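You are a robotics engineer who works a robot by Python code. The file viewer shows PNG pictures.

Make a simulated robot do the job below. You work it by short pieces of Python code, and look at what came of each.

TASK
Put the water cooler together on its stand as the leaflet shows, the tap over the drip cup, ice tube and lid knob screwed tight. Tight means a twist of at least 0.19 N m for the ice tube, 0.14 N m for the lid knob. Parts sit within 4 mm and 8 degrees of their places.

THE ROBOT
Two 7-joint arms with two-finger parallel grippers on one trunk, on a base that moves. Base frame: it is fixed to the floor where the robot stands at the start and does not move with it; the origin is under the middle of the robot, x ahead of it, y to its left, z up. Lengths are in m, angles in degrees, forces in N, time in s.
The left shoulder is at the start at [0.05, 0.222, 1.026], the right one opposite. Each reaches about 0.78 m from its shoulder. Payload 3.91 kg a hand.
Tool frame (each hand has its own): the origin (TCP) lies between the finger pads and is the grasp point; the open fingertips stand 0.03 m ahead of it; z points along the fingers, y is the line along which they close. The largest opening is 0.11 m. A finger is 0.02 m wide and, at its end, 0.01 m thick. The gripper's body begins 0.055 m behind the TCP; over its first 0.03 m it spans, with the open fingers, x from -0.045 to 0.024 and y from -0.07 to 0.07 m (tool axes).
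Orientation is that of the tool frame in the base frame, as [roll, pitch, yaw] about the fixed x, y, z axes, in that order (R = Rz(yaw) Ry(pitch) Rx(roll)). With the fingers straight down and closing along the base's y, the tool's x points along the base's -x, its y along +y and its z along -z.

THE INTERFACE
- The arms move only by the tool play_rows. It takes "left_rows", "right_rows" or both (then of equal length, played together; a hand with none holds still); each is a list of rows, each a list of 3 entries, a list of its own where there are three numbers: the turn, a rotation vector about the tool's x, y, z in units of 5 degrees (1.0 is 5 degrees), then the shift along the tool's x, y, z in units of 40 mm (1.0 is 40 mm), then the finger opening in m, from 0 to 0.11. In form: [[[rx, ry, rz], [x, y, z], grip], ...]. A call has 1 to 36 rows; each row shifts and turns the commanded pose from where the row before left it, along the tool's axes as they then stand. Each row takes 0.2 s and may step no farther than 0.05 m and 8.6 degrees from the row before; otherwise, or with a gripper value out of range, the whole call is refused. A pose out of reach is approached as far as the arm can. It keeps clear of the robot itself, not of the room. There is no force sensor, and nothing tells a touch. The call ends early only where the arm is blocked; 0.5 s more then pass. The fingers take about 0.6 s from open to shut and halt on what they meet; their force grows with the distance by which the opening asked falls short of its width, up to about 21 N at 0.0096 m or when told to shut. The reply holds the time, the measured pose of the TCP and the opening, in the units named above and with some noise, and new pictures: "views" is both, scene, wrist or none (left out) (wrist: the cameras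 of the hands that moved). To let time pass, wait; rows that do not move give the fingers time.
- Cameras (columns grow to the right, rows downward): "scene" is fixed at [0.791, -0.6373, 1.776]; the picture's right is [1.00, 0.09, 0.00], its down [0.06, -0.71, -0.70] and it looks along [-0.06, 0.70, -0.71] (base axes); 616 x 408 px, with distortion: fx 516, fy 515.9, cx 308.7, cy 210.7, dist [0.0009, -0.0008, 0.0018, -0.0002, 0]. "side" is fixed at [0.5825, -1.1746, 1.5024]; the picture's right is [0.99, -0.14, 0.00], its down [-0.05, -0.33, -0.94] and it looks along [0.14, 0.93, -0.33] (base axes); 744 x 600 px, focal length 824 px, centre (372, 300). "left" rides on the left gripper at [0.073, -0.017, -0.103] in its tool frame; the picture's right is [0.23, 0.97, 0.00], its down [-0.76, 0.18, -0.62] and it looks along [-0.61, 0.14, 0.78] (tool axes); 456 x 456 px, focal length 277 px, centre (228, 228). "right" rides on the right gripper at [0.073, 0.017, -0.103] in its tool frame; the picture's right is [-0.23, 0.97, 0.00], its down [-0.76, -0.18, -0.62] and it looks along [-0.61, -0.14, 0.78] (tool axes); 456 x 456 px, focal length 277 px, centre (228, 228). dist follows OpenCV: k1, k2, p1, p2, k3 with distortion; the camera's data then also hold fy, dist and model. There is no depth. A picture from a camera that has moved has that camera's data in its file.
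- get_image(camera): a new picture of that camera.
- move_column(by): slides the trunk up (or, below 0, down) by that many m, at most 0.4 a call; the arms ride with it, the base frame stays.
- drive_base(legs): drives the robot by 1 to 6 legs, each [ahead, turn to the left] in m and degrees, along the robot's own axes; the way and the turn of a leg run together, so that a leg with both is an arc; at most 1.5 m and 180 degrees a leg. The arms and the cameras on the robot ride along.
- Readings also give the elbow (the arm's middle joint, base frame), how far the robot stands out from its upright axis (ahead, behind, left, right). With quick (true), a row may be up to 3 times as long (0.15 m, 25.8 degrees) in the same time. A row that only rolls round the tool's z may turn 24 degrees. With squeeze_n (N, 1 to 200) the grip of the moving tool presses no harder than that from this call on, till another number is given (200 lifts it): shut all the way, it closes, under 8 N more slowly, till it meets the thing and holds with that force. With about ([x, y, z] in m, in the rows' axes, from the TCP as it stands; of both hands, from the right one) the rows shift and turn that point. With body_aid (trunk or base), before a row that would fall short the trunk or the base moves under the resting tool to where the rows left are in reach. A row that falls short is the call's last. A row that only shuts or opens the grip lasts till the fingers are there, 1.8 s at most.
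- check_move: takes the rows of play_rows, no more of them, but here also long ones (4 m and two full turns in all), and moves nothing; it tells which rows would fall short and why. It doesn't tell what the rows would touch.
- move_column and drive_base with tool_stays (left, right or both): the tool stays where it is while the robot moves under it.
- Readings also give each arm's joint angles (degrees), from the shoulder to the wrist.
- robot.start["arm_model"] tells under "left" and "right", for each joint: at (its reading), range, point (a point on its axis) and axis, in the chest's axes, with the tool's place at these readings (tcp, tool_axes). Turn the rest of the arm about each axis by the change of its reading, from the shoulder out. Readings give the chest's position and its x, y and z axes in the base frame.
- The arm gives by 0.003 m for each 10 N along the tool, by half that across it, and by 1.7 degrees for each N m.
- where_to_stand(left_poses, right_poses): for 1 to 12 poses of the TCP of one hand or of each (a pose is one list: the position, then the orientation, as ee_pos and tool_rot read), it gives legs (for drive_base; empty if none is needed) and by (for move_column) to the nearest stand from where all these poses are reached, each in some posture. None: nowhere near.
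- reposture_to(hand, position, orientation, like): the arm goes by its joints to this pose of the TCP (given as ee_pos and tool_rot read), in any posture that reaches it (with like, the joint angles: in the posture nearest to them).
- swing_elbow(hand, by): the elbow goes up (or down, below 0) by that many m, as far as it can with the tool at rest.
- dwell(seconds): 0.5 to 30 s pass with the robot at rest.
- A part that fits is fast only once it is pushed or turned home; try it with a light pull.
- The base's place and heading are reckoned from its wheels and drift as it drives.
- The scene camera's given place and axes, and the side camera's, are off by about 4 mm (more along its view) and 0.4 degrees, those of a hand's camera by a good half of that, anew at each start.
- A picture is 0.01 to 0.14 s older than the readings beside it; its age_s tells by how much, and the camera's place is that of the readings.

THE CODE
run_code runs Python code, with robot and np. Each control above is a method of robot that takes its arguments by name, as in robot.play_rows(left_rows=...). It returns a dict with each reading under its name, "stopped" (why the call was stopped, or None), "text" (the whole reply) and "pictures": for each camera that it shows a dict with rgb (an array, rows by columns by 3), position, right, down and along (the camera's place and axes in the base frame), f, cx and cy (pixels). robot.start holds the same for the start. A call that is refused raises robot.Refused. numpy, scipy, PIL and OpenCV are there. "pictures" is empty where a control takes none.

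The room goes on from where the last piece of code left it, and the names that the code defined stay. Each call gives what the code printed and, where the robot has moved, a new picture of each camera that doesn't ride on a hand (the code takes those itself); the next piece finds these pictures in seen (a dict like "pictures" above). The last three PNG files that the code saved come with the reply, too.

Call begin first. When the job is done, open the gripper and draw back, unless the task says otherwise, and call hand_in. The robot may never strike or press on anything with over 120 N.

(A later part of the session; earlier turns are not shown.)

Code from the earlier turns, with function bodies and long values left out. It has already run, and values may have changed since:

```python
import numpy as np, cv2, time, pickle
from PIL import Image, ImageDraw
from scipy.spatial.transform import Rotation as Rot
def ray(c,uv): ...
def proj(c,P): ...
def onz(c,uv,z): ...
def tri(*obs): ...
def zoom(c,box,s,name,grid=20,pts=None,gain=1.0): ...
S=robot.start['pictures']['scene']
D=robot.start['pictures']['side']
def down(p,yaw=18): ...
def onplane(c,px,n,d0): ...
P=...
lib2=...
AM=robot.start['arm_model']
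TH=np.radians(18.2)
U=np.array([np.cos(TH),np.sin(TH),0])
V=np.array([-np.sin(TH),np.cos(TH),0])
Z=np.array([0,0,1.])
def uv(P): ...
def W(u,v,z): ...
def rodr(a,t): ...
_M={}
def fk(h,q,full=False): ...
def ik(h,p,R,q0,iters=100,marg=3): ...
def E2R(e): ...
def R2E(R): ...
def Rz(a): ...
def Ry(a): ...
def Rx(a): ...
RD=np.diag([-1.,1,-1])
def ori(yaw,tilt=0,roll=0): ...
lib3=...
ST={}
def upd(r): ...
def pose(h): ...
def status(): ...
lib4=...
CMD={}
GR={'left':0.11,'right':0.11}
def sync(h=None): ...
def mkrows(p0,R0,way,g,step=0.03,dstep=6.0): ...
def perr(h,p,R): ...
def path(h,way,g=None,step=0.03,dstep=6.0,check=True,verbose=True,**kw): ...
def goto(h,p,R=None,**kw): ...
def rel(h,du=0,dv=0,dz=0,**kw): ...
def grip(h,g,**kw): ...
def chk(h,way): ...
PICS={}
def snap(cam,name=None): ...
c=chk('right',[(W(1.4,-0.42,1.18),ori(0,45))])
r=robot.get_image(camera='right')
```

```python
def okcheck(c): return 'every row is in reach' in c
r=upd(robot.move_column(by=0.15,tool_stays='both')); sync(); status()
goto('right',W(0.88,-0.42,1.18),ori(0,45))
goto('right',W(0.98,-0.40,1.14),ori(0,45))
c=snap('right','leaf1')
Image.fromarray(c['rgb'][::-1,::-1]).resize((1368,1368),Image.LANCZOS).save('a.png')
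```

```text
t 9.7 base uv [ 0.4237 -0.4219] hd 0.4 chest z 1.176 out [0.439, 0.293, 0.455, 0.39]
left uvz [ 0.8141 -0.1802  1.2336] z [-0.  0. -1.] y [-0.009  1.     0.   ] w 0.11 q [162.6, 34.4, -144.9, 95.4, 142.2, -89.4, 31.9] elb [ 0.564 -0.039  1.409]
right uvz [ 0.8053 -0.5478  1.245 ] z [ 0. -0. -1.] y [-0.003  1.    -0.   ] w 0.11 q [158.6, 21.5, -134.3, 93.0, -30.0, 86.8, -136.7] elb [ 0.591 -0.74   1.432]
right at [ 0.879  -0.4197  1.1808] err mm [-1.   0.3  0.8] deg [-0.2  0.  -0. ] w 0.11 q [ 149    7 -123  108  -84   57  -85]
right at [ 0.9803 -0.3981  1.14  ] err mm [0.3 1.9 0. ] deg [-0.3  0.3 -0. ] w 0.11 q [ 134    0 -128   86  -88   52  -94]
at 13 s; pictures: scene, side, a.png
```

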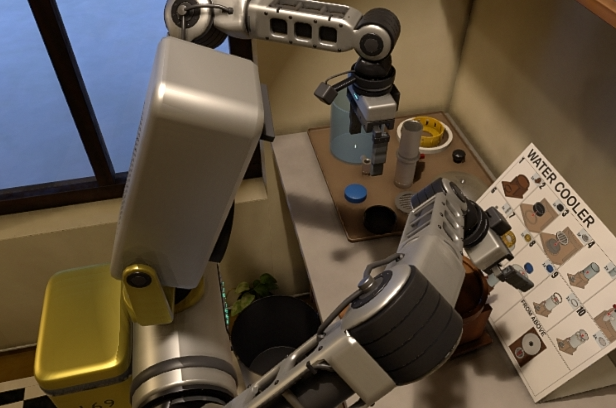

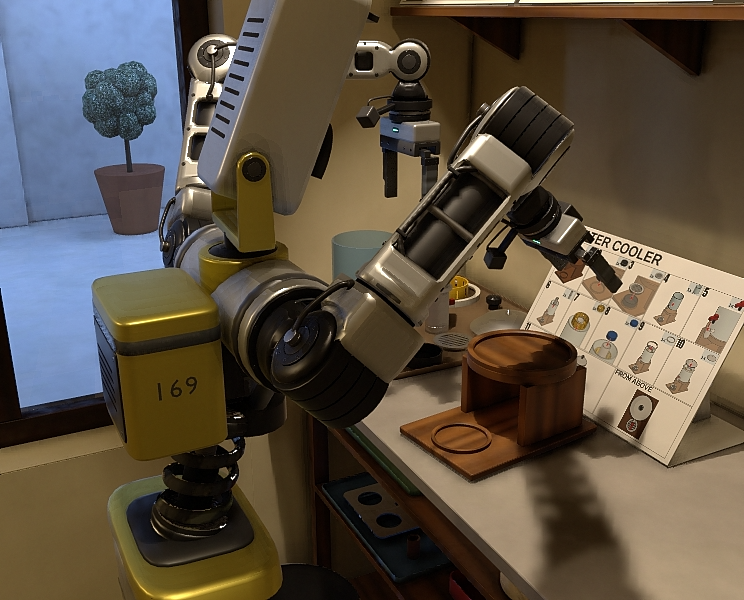

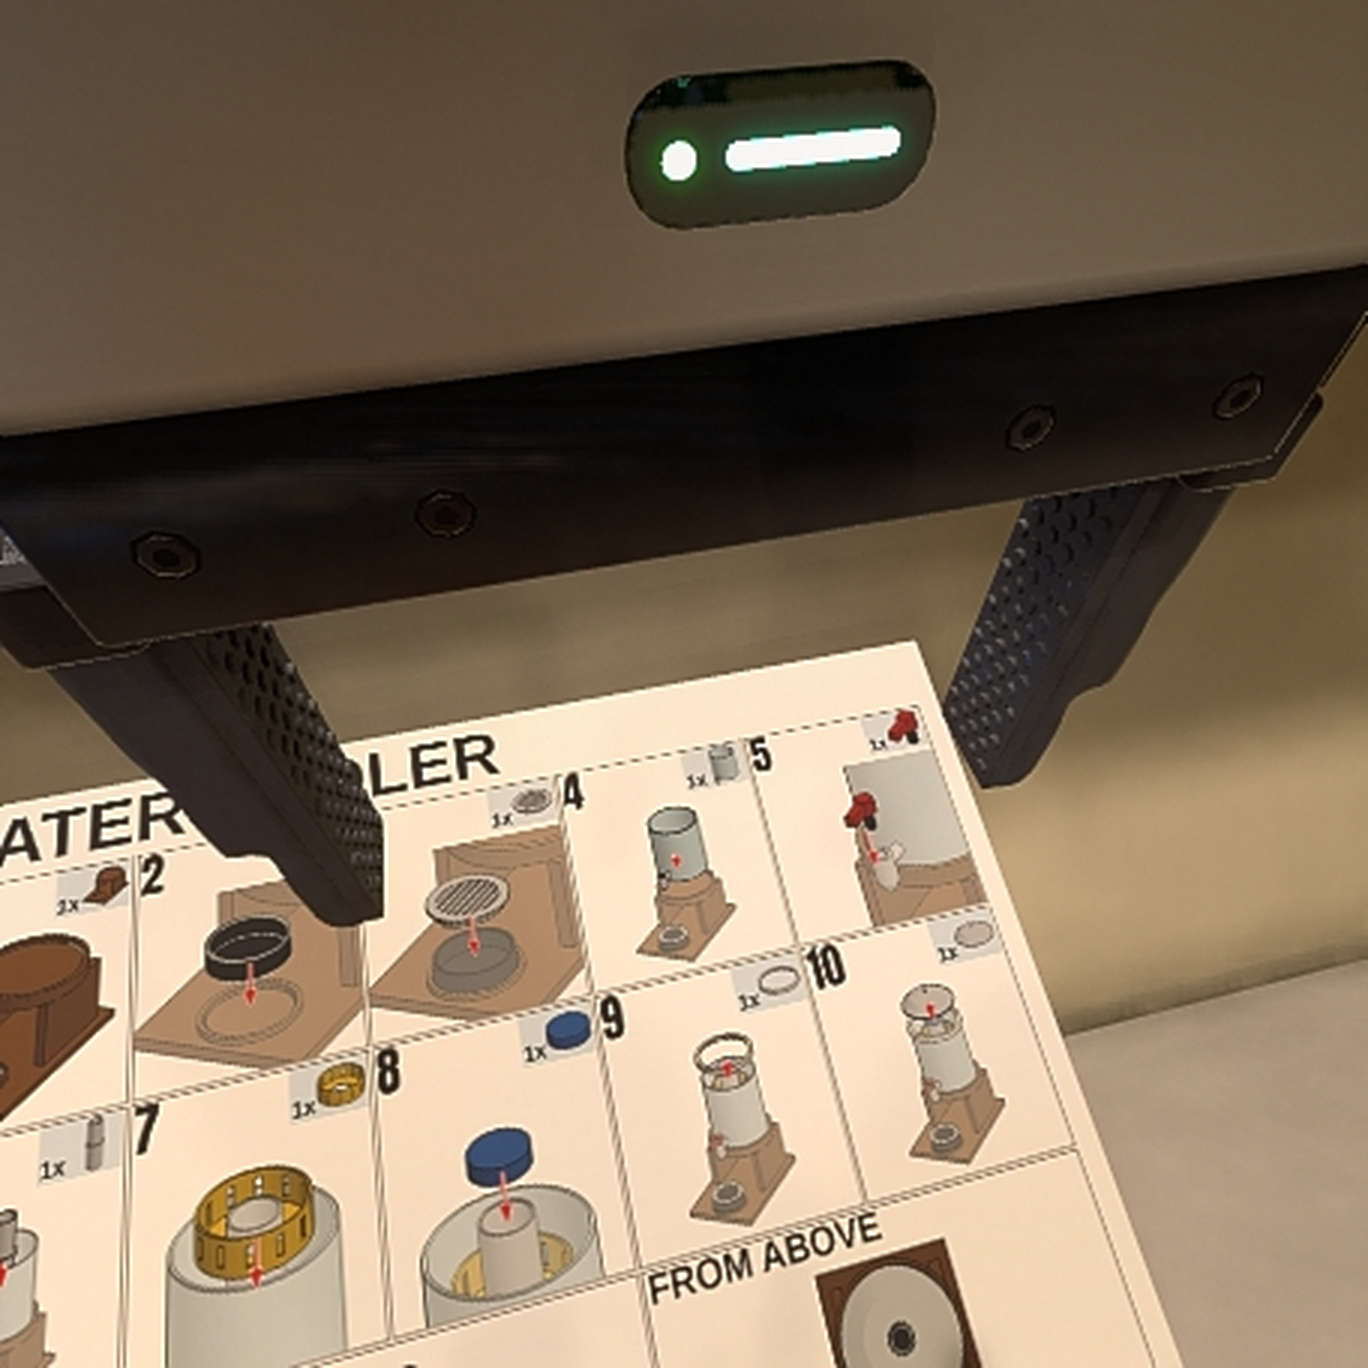

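```python
def rectleaf(c,v0,v1,z0,z1,s=4000):
    vs=np.arange(v1,v0,-1/s); zs=np.arange(z1,z0,-0.89/s)
    vv,zz=np.meshgrid(vs,zs); uu=1.045+(zz-0.87)*0.516
    P=uu[...,None]*U+vv[...,None]*V+zz[...,None]*Z
    px=proj(c,P).astype(np.float32)
    return cv2.remap(c['rgb'],px[...,0],px[...,1],cv2.INTER_CUBIC)
goto('right',W(1.07,-0.48,1.115),ori(0,55))
c=snap('right','leaf2'); Image.fromarray(rectleaf(c,-0.56,-0.36,0.97,1.12,6000)).save('a.png')
goto('right',W(1.02,-0.50,1.04),ori(5,32))
c=snap('right','leaf3'); Image.fromarray(rectleaf(c,-0.56,-0.36,0.86,1.02,6000)).save('b.png')
goto('right',W(0.98,-0.50,1.14),ori(0,45))
goto('left',W(0.9,-0.18,1.2),ori(0,35))
goto('left',W(1.03,-0.22,1.10),ori(0,30))
c=snap('left','leaf4'); Image.fromarray(rectleaf(c,-0.36,-0.12,0.86,1.06,5000)).save('c.png')
```

```text
right at [ 1.0703 -0.4792  1.1146] err mm [ 0.3  0.8 -0.4] deg [ 0.1 -0.1  0.1] w 0.11 q [ 119   12 -125   81 -116   49  -94]
right at [ 1.0197 -0.4992  1.0397] err mm [-0.3  0.8 -0.3] deg [ 0.   0.1 -0. ] w 0.11 q [ 114   18 -122   82  -92   53 -117]
right at [ 0.9804 -0.5008  1.1417] err mm [ 0.4 -0.8  1.7] deg [-0.  -0.2  0.2] w 0.11 q [ 130   22 -122   99 -102   58  -98]
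left at [ 0.8978 -0.1792  1.2006] err mm [-2.2  0.8  0.6] deg [ 0.  -0.   0.1] w 0.11 q [ 150   50 -128  111   99  -67   53]
left at [ 1.0309 -0.223   1.1005] err mm [ 0.9 -3.   0.5] deg [-0.  -0.  -0.4] w 0.11 q [ 122   31 -124   81   98  -57   46]
at 21 s; pictures: scene, side, a.png, b.png, c.png
```

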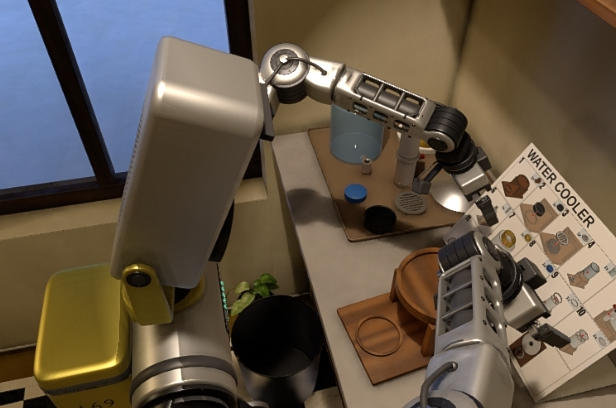

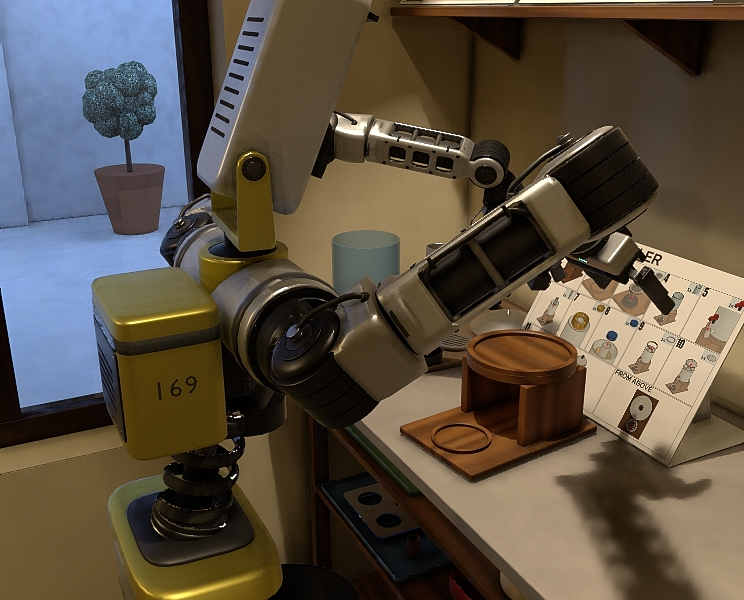

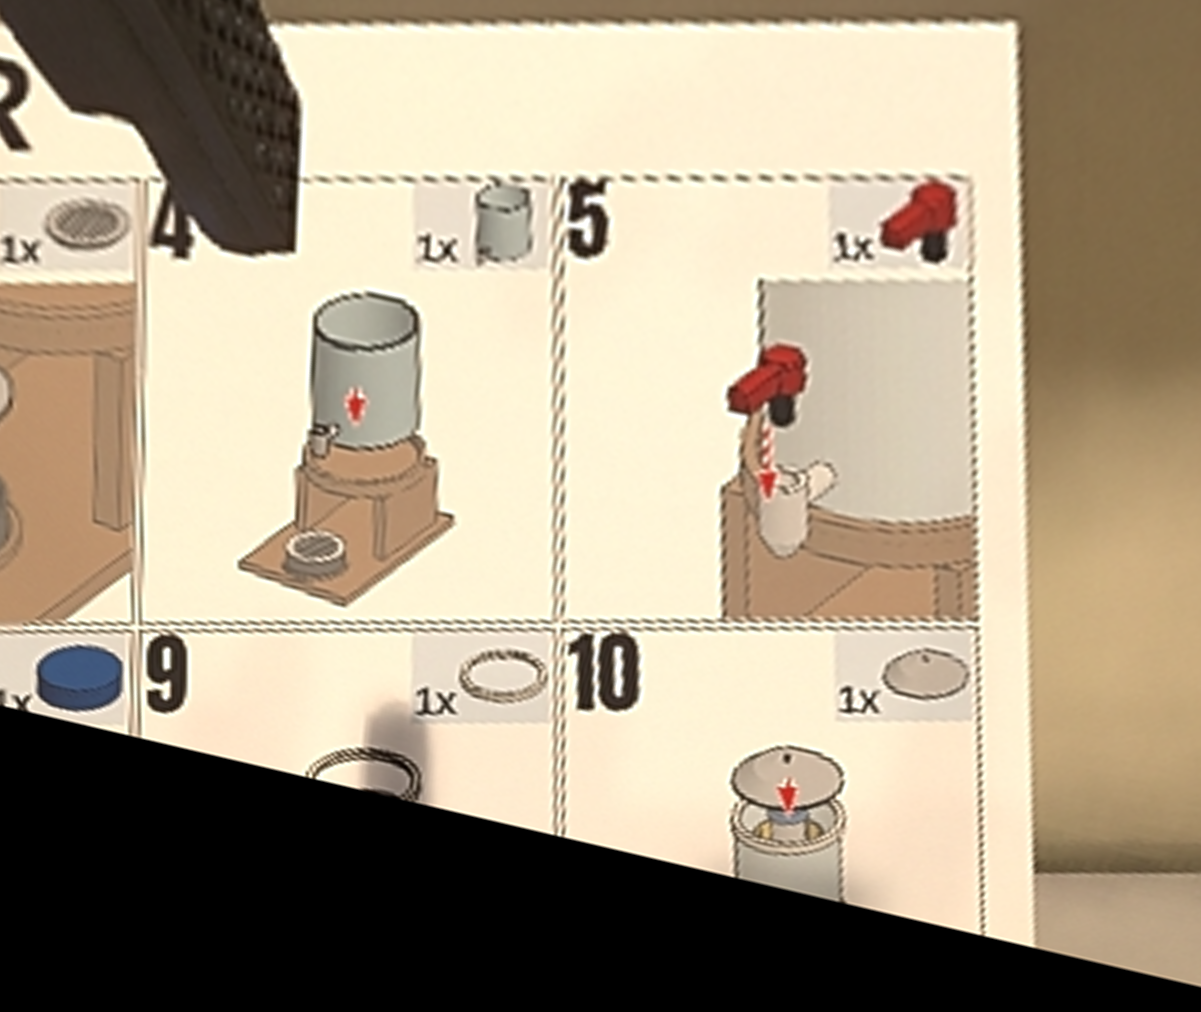

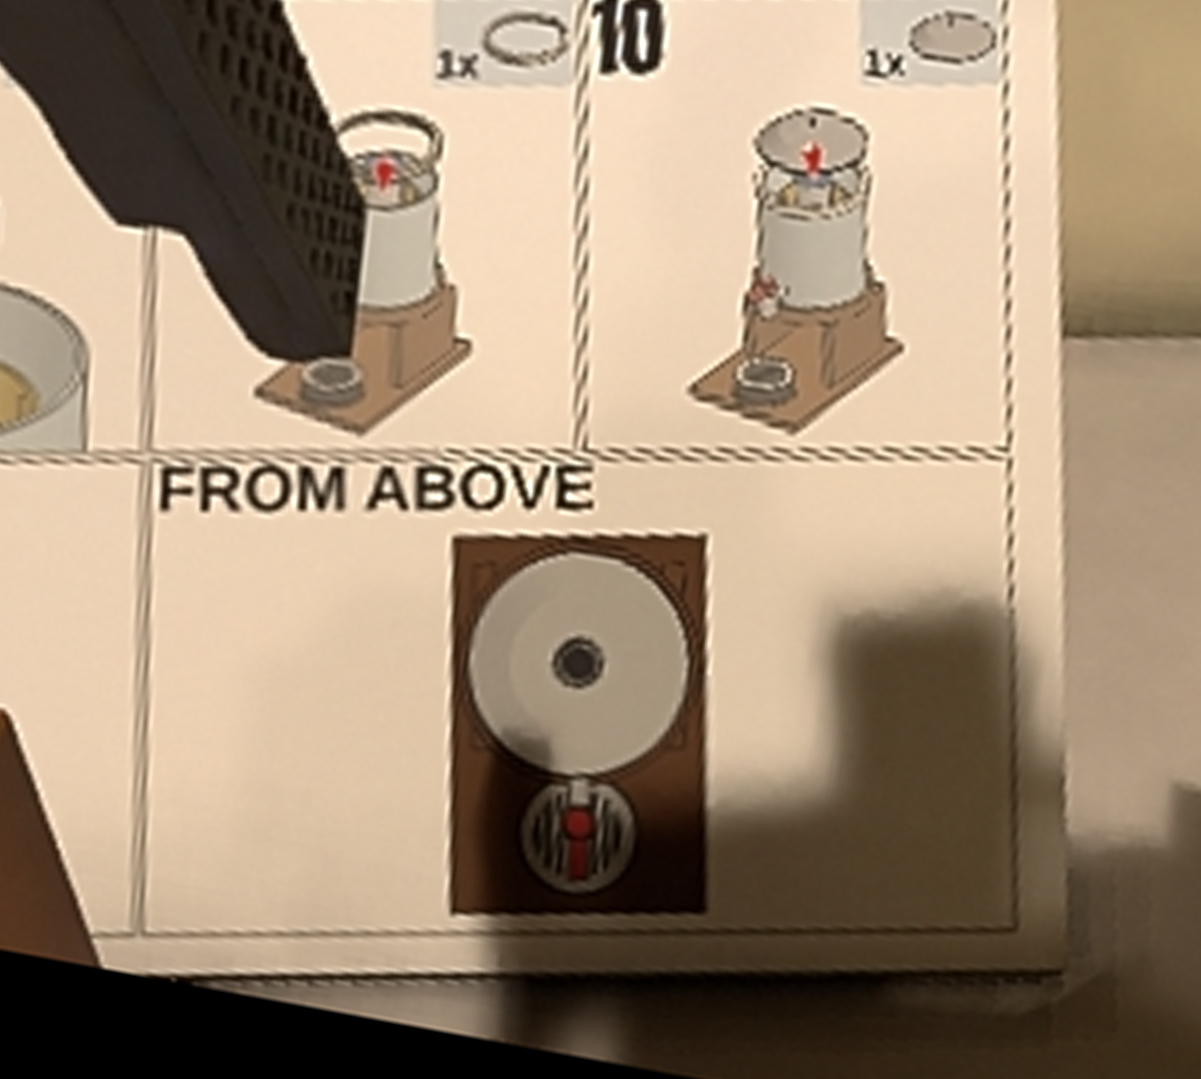

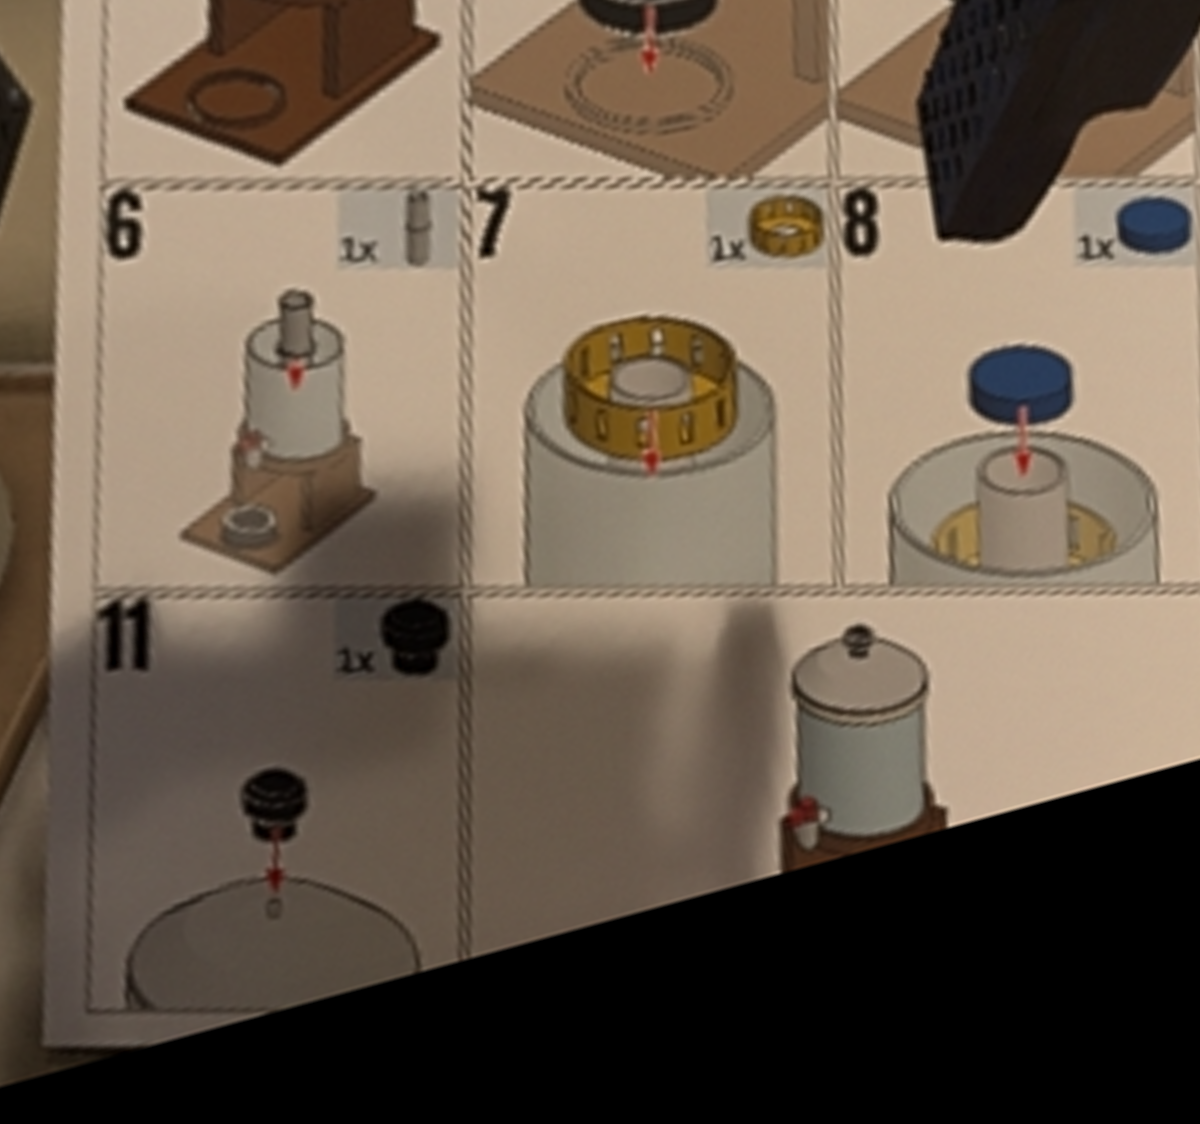

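```python
goto('right',W(0.80,-0.62,1.2),ori(0,10))
goto('left',W(0.9,-0.2,1.2),ori(0,20))
goto('left',W(0.74,-0.2,1.15),ori(0,-25))
c=snap('left','legs1'); zoom(c,(0,0,456,300),3,'a.png',gain=1.6)
goto('right',W(0.74,-0.58,1.15),ori(0,-25))
c=snap('right','legs2'); zoom(c,(0,0,456,300),3,'b.png',gain=1.6)
status()
```

```text
right at [ 0.7992 -0.6189  1.2004] err mm [-0.8  1.1  0.4] deg [ 0.2 -0.   0.3] w 0.11 q [ 146   48 -114  112  -59   90 -123]
left at [ 0.8983 -0.2001  1.2017] err mm [-1.7 -0.1  1.7] deg [-0.  -0.2 -0.4] w 0.11 q [ 142   43 -120   98  112  -80   46]
left at [ 0.7396 -0.1996  1.1526] err mm [-0.4  0.4  2.6] deg [-0.3  0.1 -0.1] w 0.11 q [ 138   48 -122  107  140 -103   51]
right at [ 0.7415 -0.5797  1.1495] err mm [ 1.5  0.3 -0.5] deg [-0.1 -0.3  0.2] w 0.11 q [ 134   39 -117  106  -36   98 -122]
t 28.0 base uv [ 0.4237 -0.4219] hd 0.4 chest z 1.175 out [0.457, 0.293, 0.502, 0.464]
left uvz [ 0.7398 -0.1995  1.1528] z [-0.424 -0.004 -0.906] y [ 0.001  1.    -0.005] w 0.11 q [138.1, 47.5, -122.2, 107.2, 140.5, -103.4, 51.4] elb [0.619 0.008 1.328]
right uvz [ 0.7415 -0.5797  1.1495] z [-0.418 -0.004 -0.909] y [-0.003  1.    -0.003] w 0.11 q [134.4, 38.7, -117.1, 106.3, -36.2, 98.1, -121.6] elb [ 0.656 -0.814  1.338]
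at 28 s; pictures: scene, side, a.png, b.png
```

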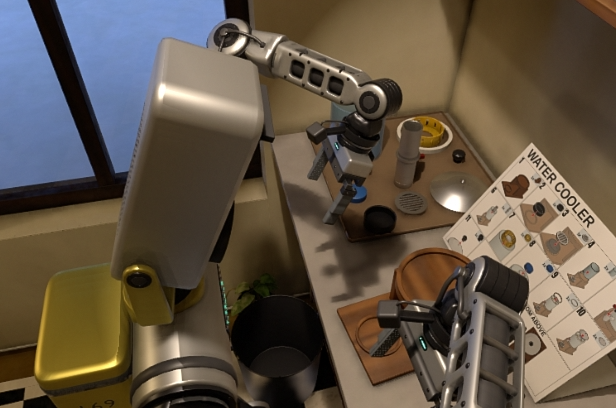

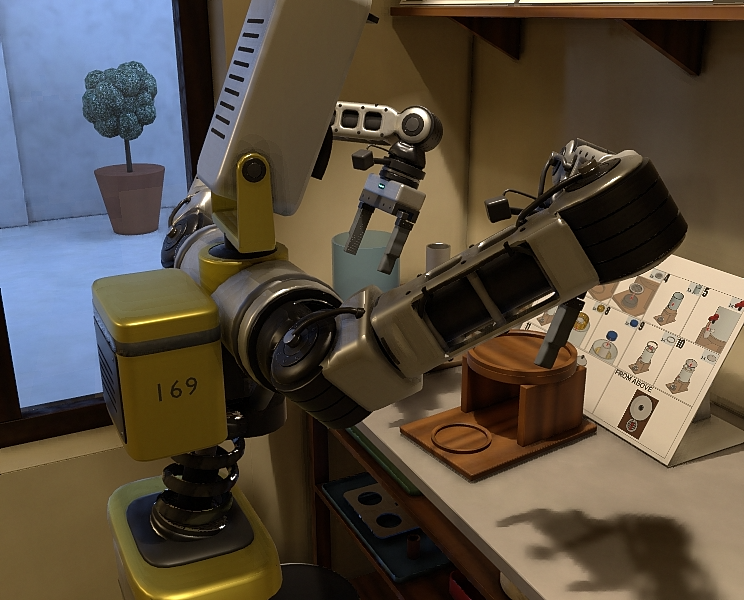

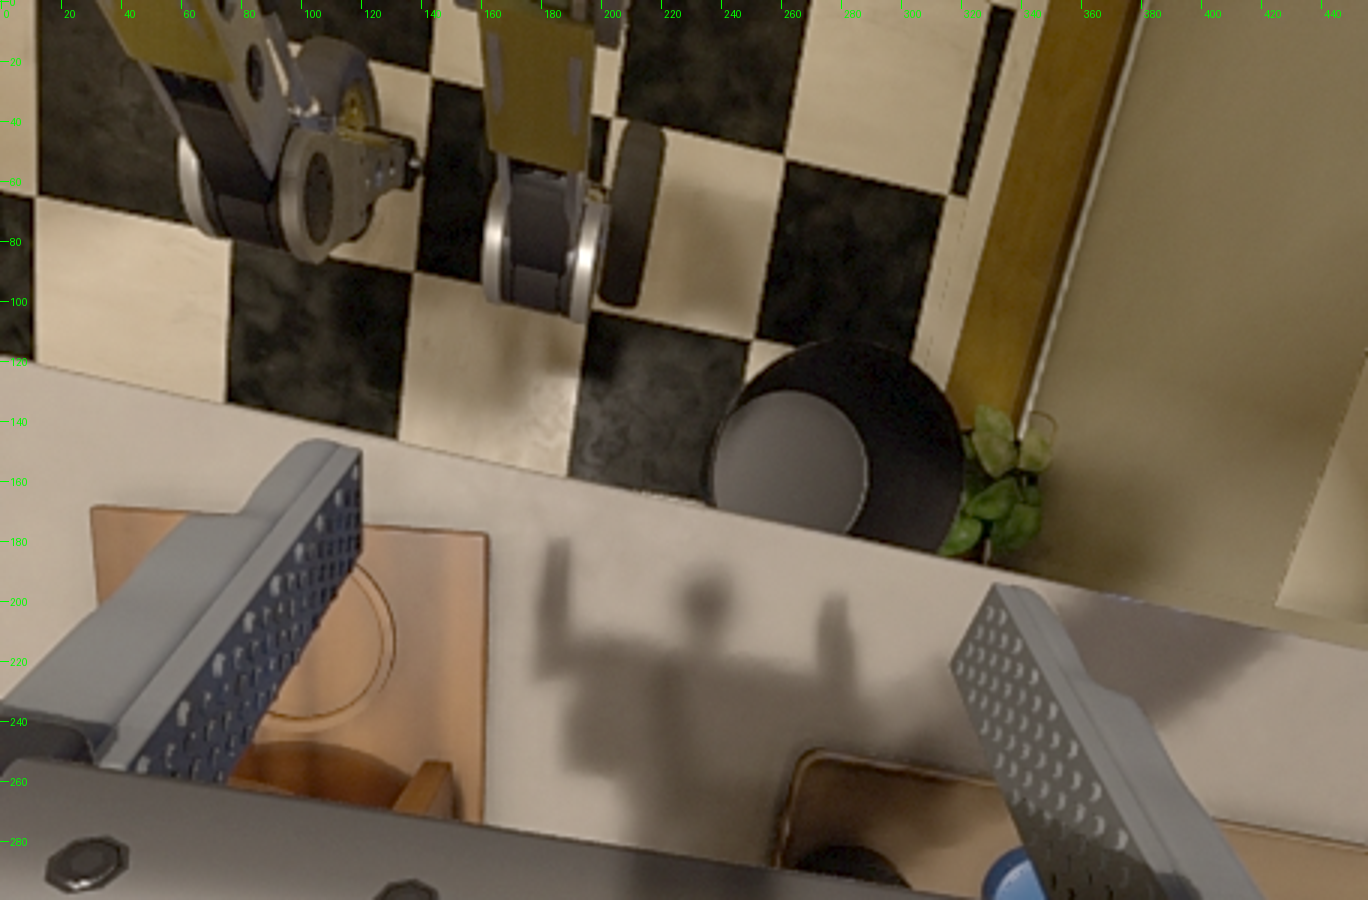

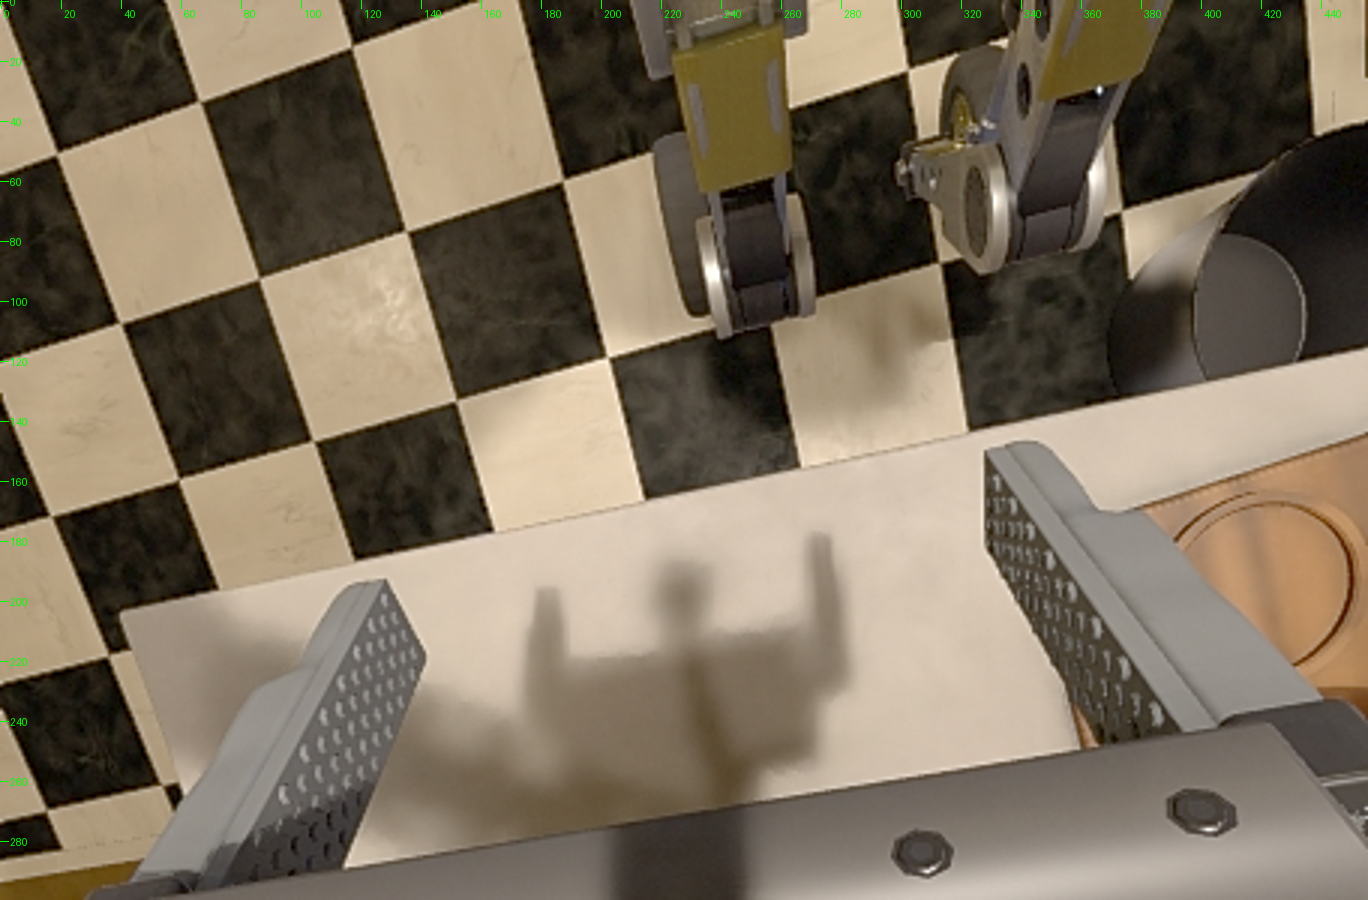

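```python
L1,L2=PICS['legs1'],PICS['legs2']
for n,a,b in [('Lknee in',(164,100),(329,90)),('Rknee in',(104,86),(267,104)),('Lknee hub',(165,80),(328,70)),('Rknee hub',(106,66),(269,85))]:
    P,e=tri((L1,a),(L2,b)); print(n,uv(P),e)
print('wheel',uv(onz(L1,(206,101),0.1)),uv(onz(L1,(215,42),0.1)),uv(onz(L1,(218,70),0.1)))
print('bin',[uv(onz(L1,p,0.37)) for p in [(234,160),(282,113),(320,155)]])
print('counter edge',uv(onz(L1,(189,158),0.862)),uv(onz(L2,(40,203),0.862)))
P,e=tri((L1,(30.5,168.5)),(S,(373.5,383.5)),(D,(472,476.5))); print(uv(P),e)
goto('right',W(0.76,-0.66,1.2),ori(0,0))
goto('left',W(0.80,-0.15,1.2),ori(10,0))
goto('left',W(0.90,-0.02,1.16),ori(20,5))
c=snap('left','tray1'); zoom(c,(0,0,456,310),3,'a.png',gain=1.3)
```

```text
Lknee in [ 0.5849 -0.3435  0.4479] [array([-0.1,  0.8]), array([-0. , -0.9])]
Rknee in [ 0.5811 -0.5077  0.4289] [array([-0. ,  0.2]), array([-0. , -0.3])]
Lknee hub [ 0.54   -0.3454  0.467 ] [array([-0.2,  1. ]), array([-0. , -1.2])]
Rknee hub [ 0.5397 -0.4966  0.4608] [array([-0.1,  0.9]), array([-0.1, -0.9])]
wheel [ 0.4939 -0.2387  0.1   ] [ 0.2849 -0.244   0.1   ] [ 0.3754 -0.2144  0.1   ]
bin [array([ 0.697 , -0.1138,  0.37  ]), array([0.5268, 0.004 , 0.37  ]), array([0.6235, 0.1605, 0.37  ])]
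counter edge [ 0.7186 -0.2332  0.862 ] [ 0.7174 -0.9172  0.862 ]
[ 0.7736 -0.4404  0.8682] [array([-0.5, -1.9]), array([ 1.1, -1.4]), array([0.3, 1.2])]
right at [ 0.7618 -0.6597  1.1998] err mm [ 1.8  0.3 -0.2] deg [ 0.2  0.1 -0. ] w 0.11 q [ 147   56 -115  112  -53  100 -126]
left at [ 0.8012 -0.1507  1.2023] err mm [ 1.2 -0.7  2.3] deg [-0.5 -0.1  0.1] w 0.11 q [ 147   53 -122  102  124 -100   53]
left at [ 0.9008 -0.0188  1.1602] err mm [0.8 1.2 0.2] deg [-0.2 -0.  -0.2] w 0.11 q [ 135   55 -125   77  110  -95   35]
at 33 s; pictures: scene, side, a.png
```

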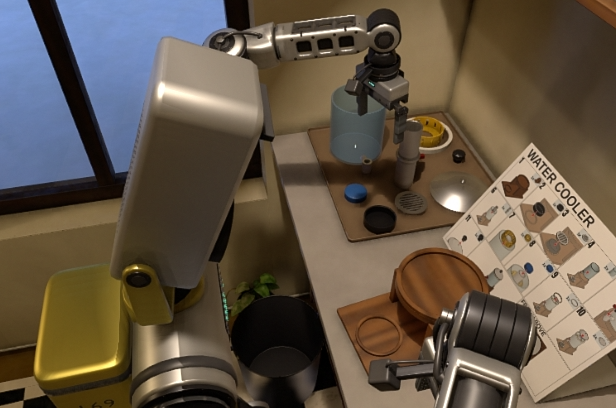

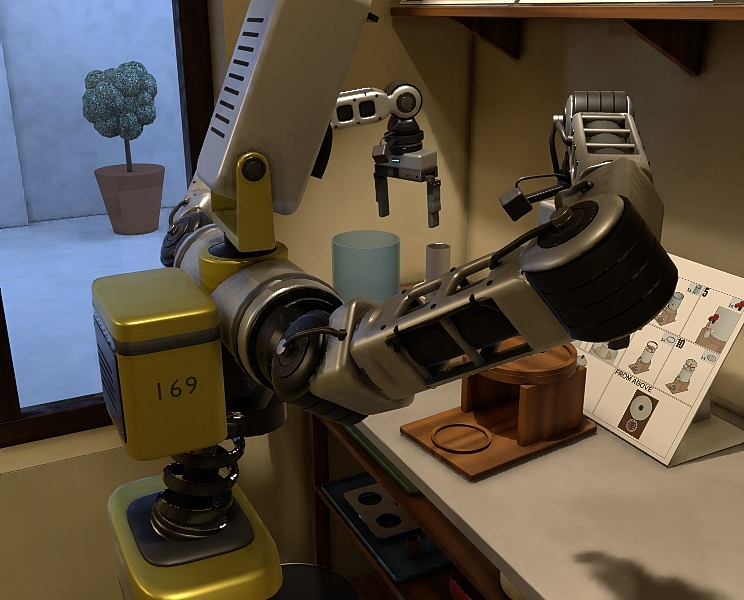

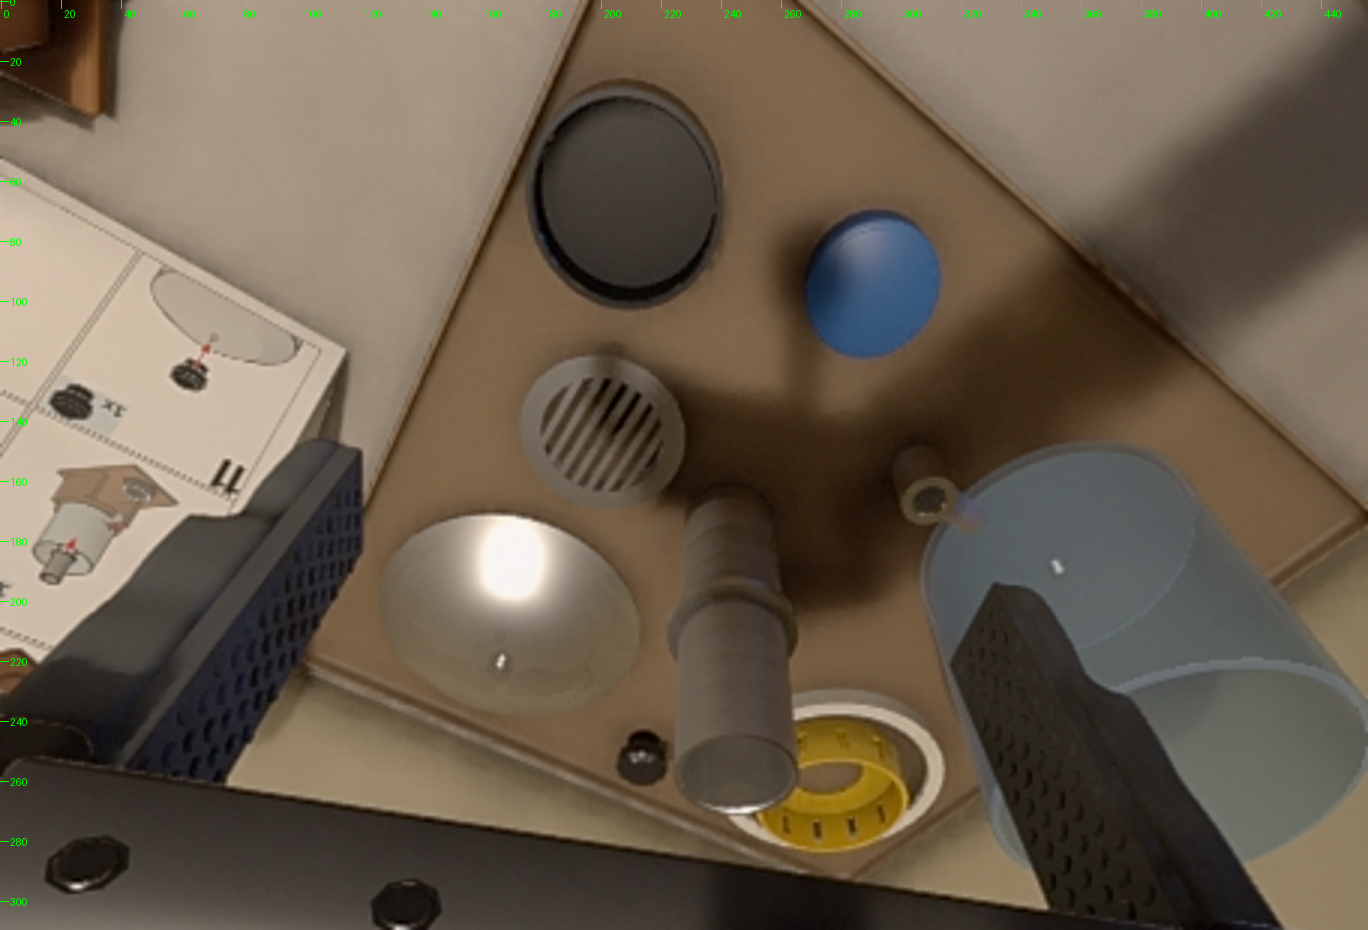

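```python
L0,R0=robot.start['pictures']['left'],robot.start['pictures']['right']
# corners of the shelves below
for n,a,b in [('low shelf L corner',(290,127),((1740-912)/2,68)),('low shelf R corner',(31,148),((1262-912)/2,200)),('mid',(296,161),((1824-912)/2,100))]:
    P,e=tri((L0,a),(R0,b)); print(n,uv(P),e)
for px in [(313,406),(317,488)]: print(uv(onplane(D,px,V,0.33)))
p,R=pose('left'); c=PICS['tray1']; print(R.T@(c['position']-p), R.T@c['right'],R.T@c['down'],R.T@c['along'])
for i in range(3):
    c=snap('left'); print(c['position'],c['along'],c['age_s'])
goto('left',W(1.05,0.03,1.15),ori(25,25))
c=snap('left','tray2'); zoom(c,(0,0,456,310),3,'a.png',gain=1.3)
```

```text
low shelf L corner [0.8383 0.3621 0.0184] [array([ 0.1, -0.2]), array([-0.1,  0.3])]
low shelf R corner [ 0.8236 -0.8887  0.049 ] [array([-0.,  0.]), array([-0.,  0.])]
mid [0.8582 0.3259 0.3546] [array([-0.6,  1.6]), array([ 0.1, -2. ])]
[0.8409 0.33   0.6186]
[0.8457 0.33   0.3941]
[ 0.0718 -0.0158 -0.1016] [ 0.2286  0.9736 -0.0007] [-0.7611  0.1783 -0.6237] [-0.6071  0.1432  0.7816]
[0.8079 0.202  1.2554] [ 0.4428  0.5242 -0.7274] 0.037
[0.8079 0.202  1.2554] [ 0.4428  0.5242 -0.7274] 0.037
[0.8079 0.202  1.2554] [ 0.4428  0.5242 -0.7274] 0.037
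left at [1.0506 0.0321 1.1496] err mm [ 0.6  2.1 -0.4] deg [-0.3  0.3  0.1] w 0.11 q [ 115   38 -116   40  100  -76   24]
at 34 s; pictures: scene, side, a.png
```

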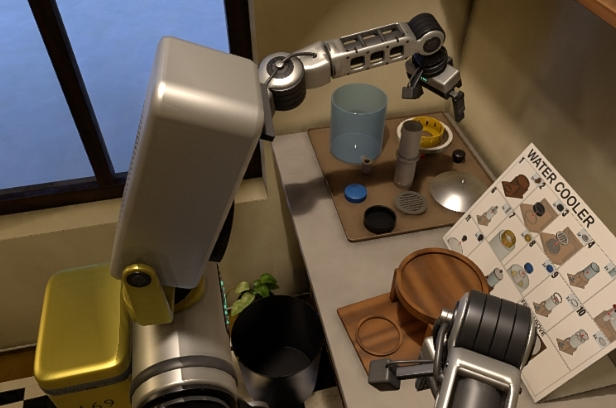

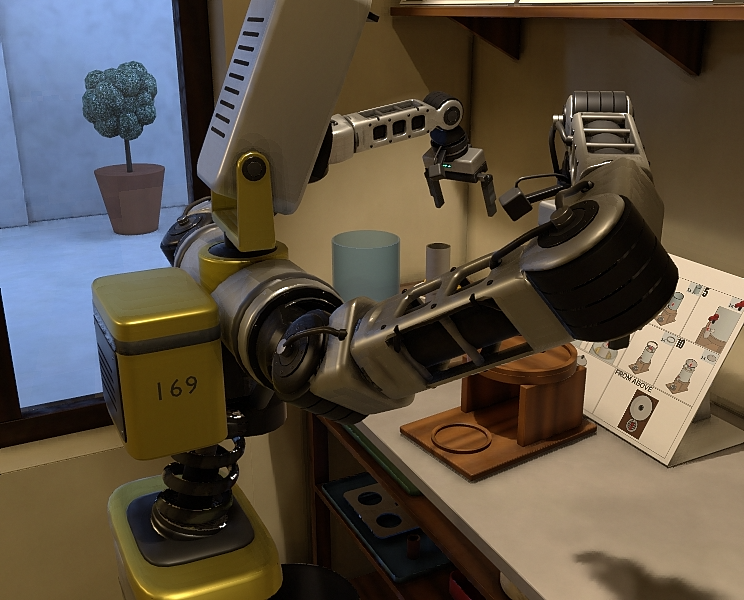

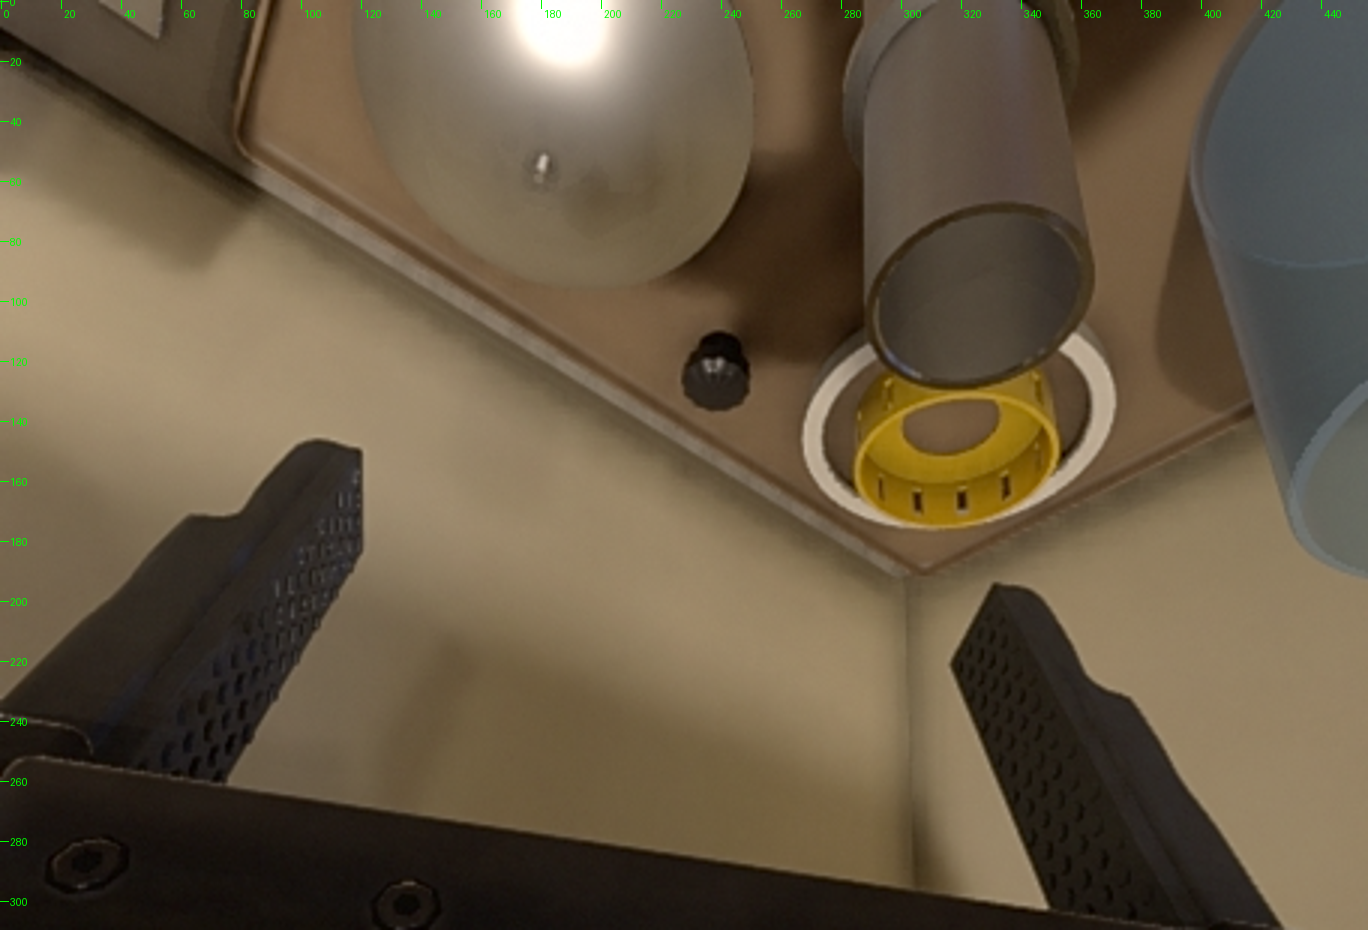

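```python
Dn=seen['side']; Sn=seen['scene']
for px in [(280,565),(287,420),(225,478),(375,18),(328,160)]:
    print(px,[uv(onplane(Dn,px,V,vv)).round(3) for vv in (-0.55,-0.42,-0.30)])
goto('left',W(0.85,-0.12,1.2),ori(0,0))
goto('right',W(0.72,-0.62,1.1),ori(0,-25))
try:
    goto('right',W(0.72,-0.62,1.05),ori(0,-50))
except Exception as e: print(e)
c=snap('right','legs3'); zoom(c,(0,0,456,310),3,'a.png',gain=1.6)
```

```text
(280, 565) [array([ 0.442, -0.55 ,  0.906]), array([ 0.486, -0.42 ,  0.802]), array([ 0.527, -0.3  ,  0.706])]
(287, 420) [array([ 0.457, -0.55 ,  1.087]), array([ 0.504, -0.42 ,  1.014]), array([ 0.547, -0.3  ,  0.948])]
(225, 478) [array([ 0.385, -0.55 ,  1.035]), array([ 0.42 , -0.42 ,  0.954]), array([ 0.452, -0.3  ,  0.879])]
(375, 18) [array([ 0.562, -0.55 ,  1.494]), array([ 0.627, -0.42 ,  1.492]), array([ 0.687, -0.3  ,  1.491])]
(328, 160) [array([ 0.51 , -0.55 ,  1.361]), array([ 0.566, -0.42 ,  1.337]), array([ 0.618, -0.3  ,  1.314])]
left at [ 0.849  -0.1224  1.2013] err mm [-1.  -2.4  1.3] deg [-0.2 -0.2 -0.3] w 0.11 q [ 137   52 -114   90  118 -104   35]
right at [ 0.7211 -0.6179  1.1011] err mm [1.1 2.1 1.1] deg [-0.1  0.2  0.1] w 0.11 q [ 132   48 -121  116  -44   94 -122]
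right at [ 0.7203 -0.6183  1.0489] err mm [ 0.3  1.7 -1.1] deg [ 0.2 -0.2  0. ] w 0.11 q [ 117   41 -126  104  -35  101 -130]
at 39 s; pictures: scene, side, a.png
```

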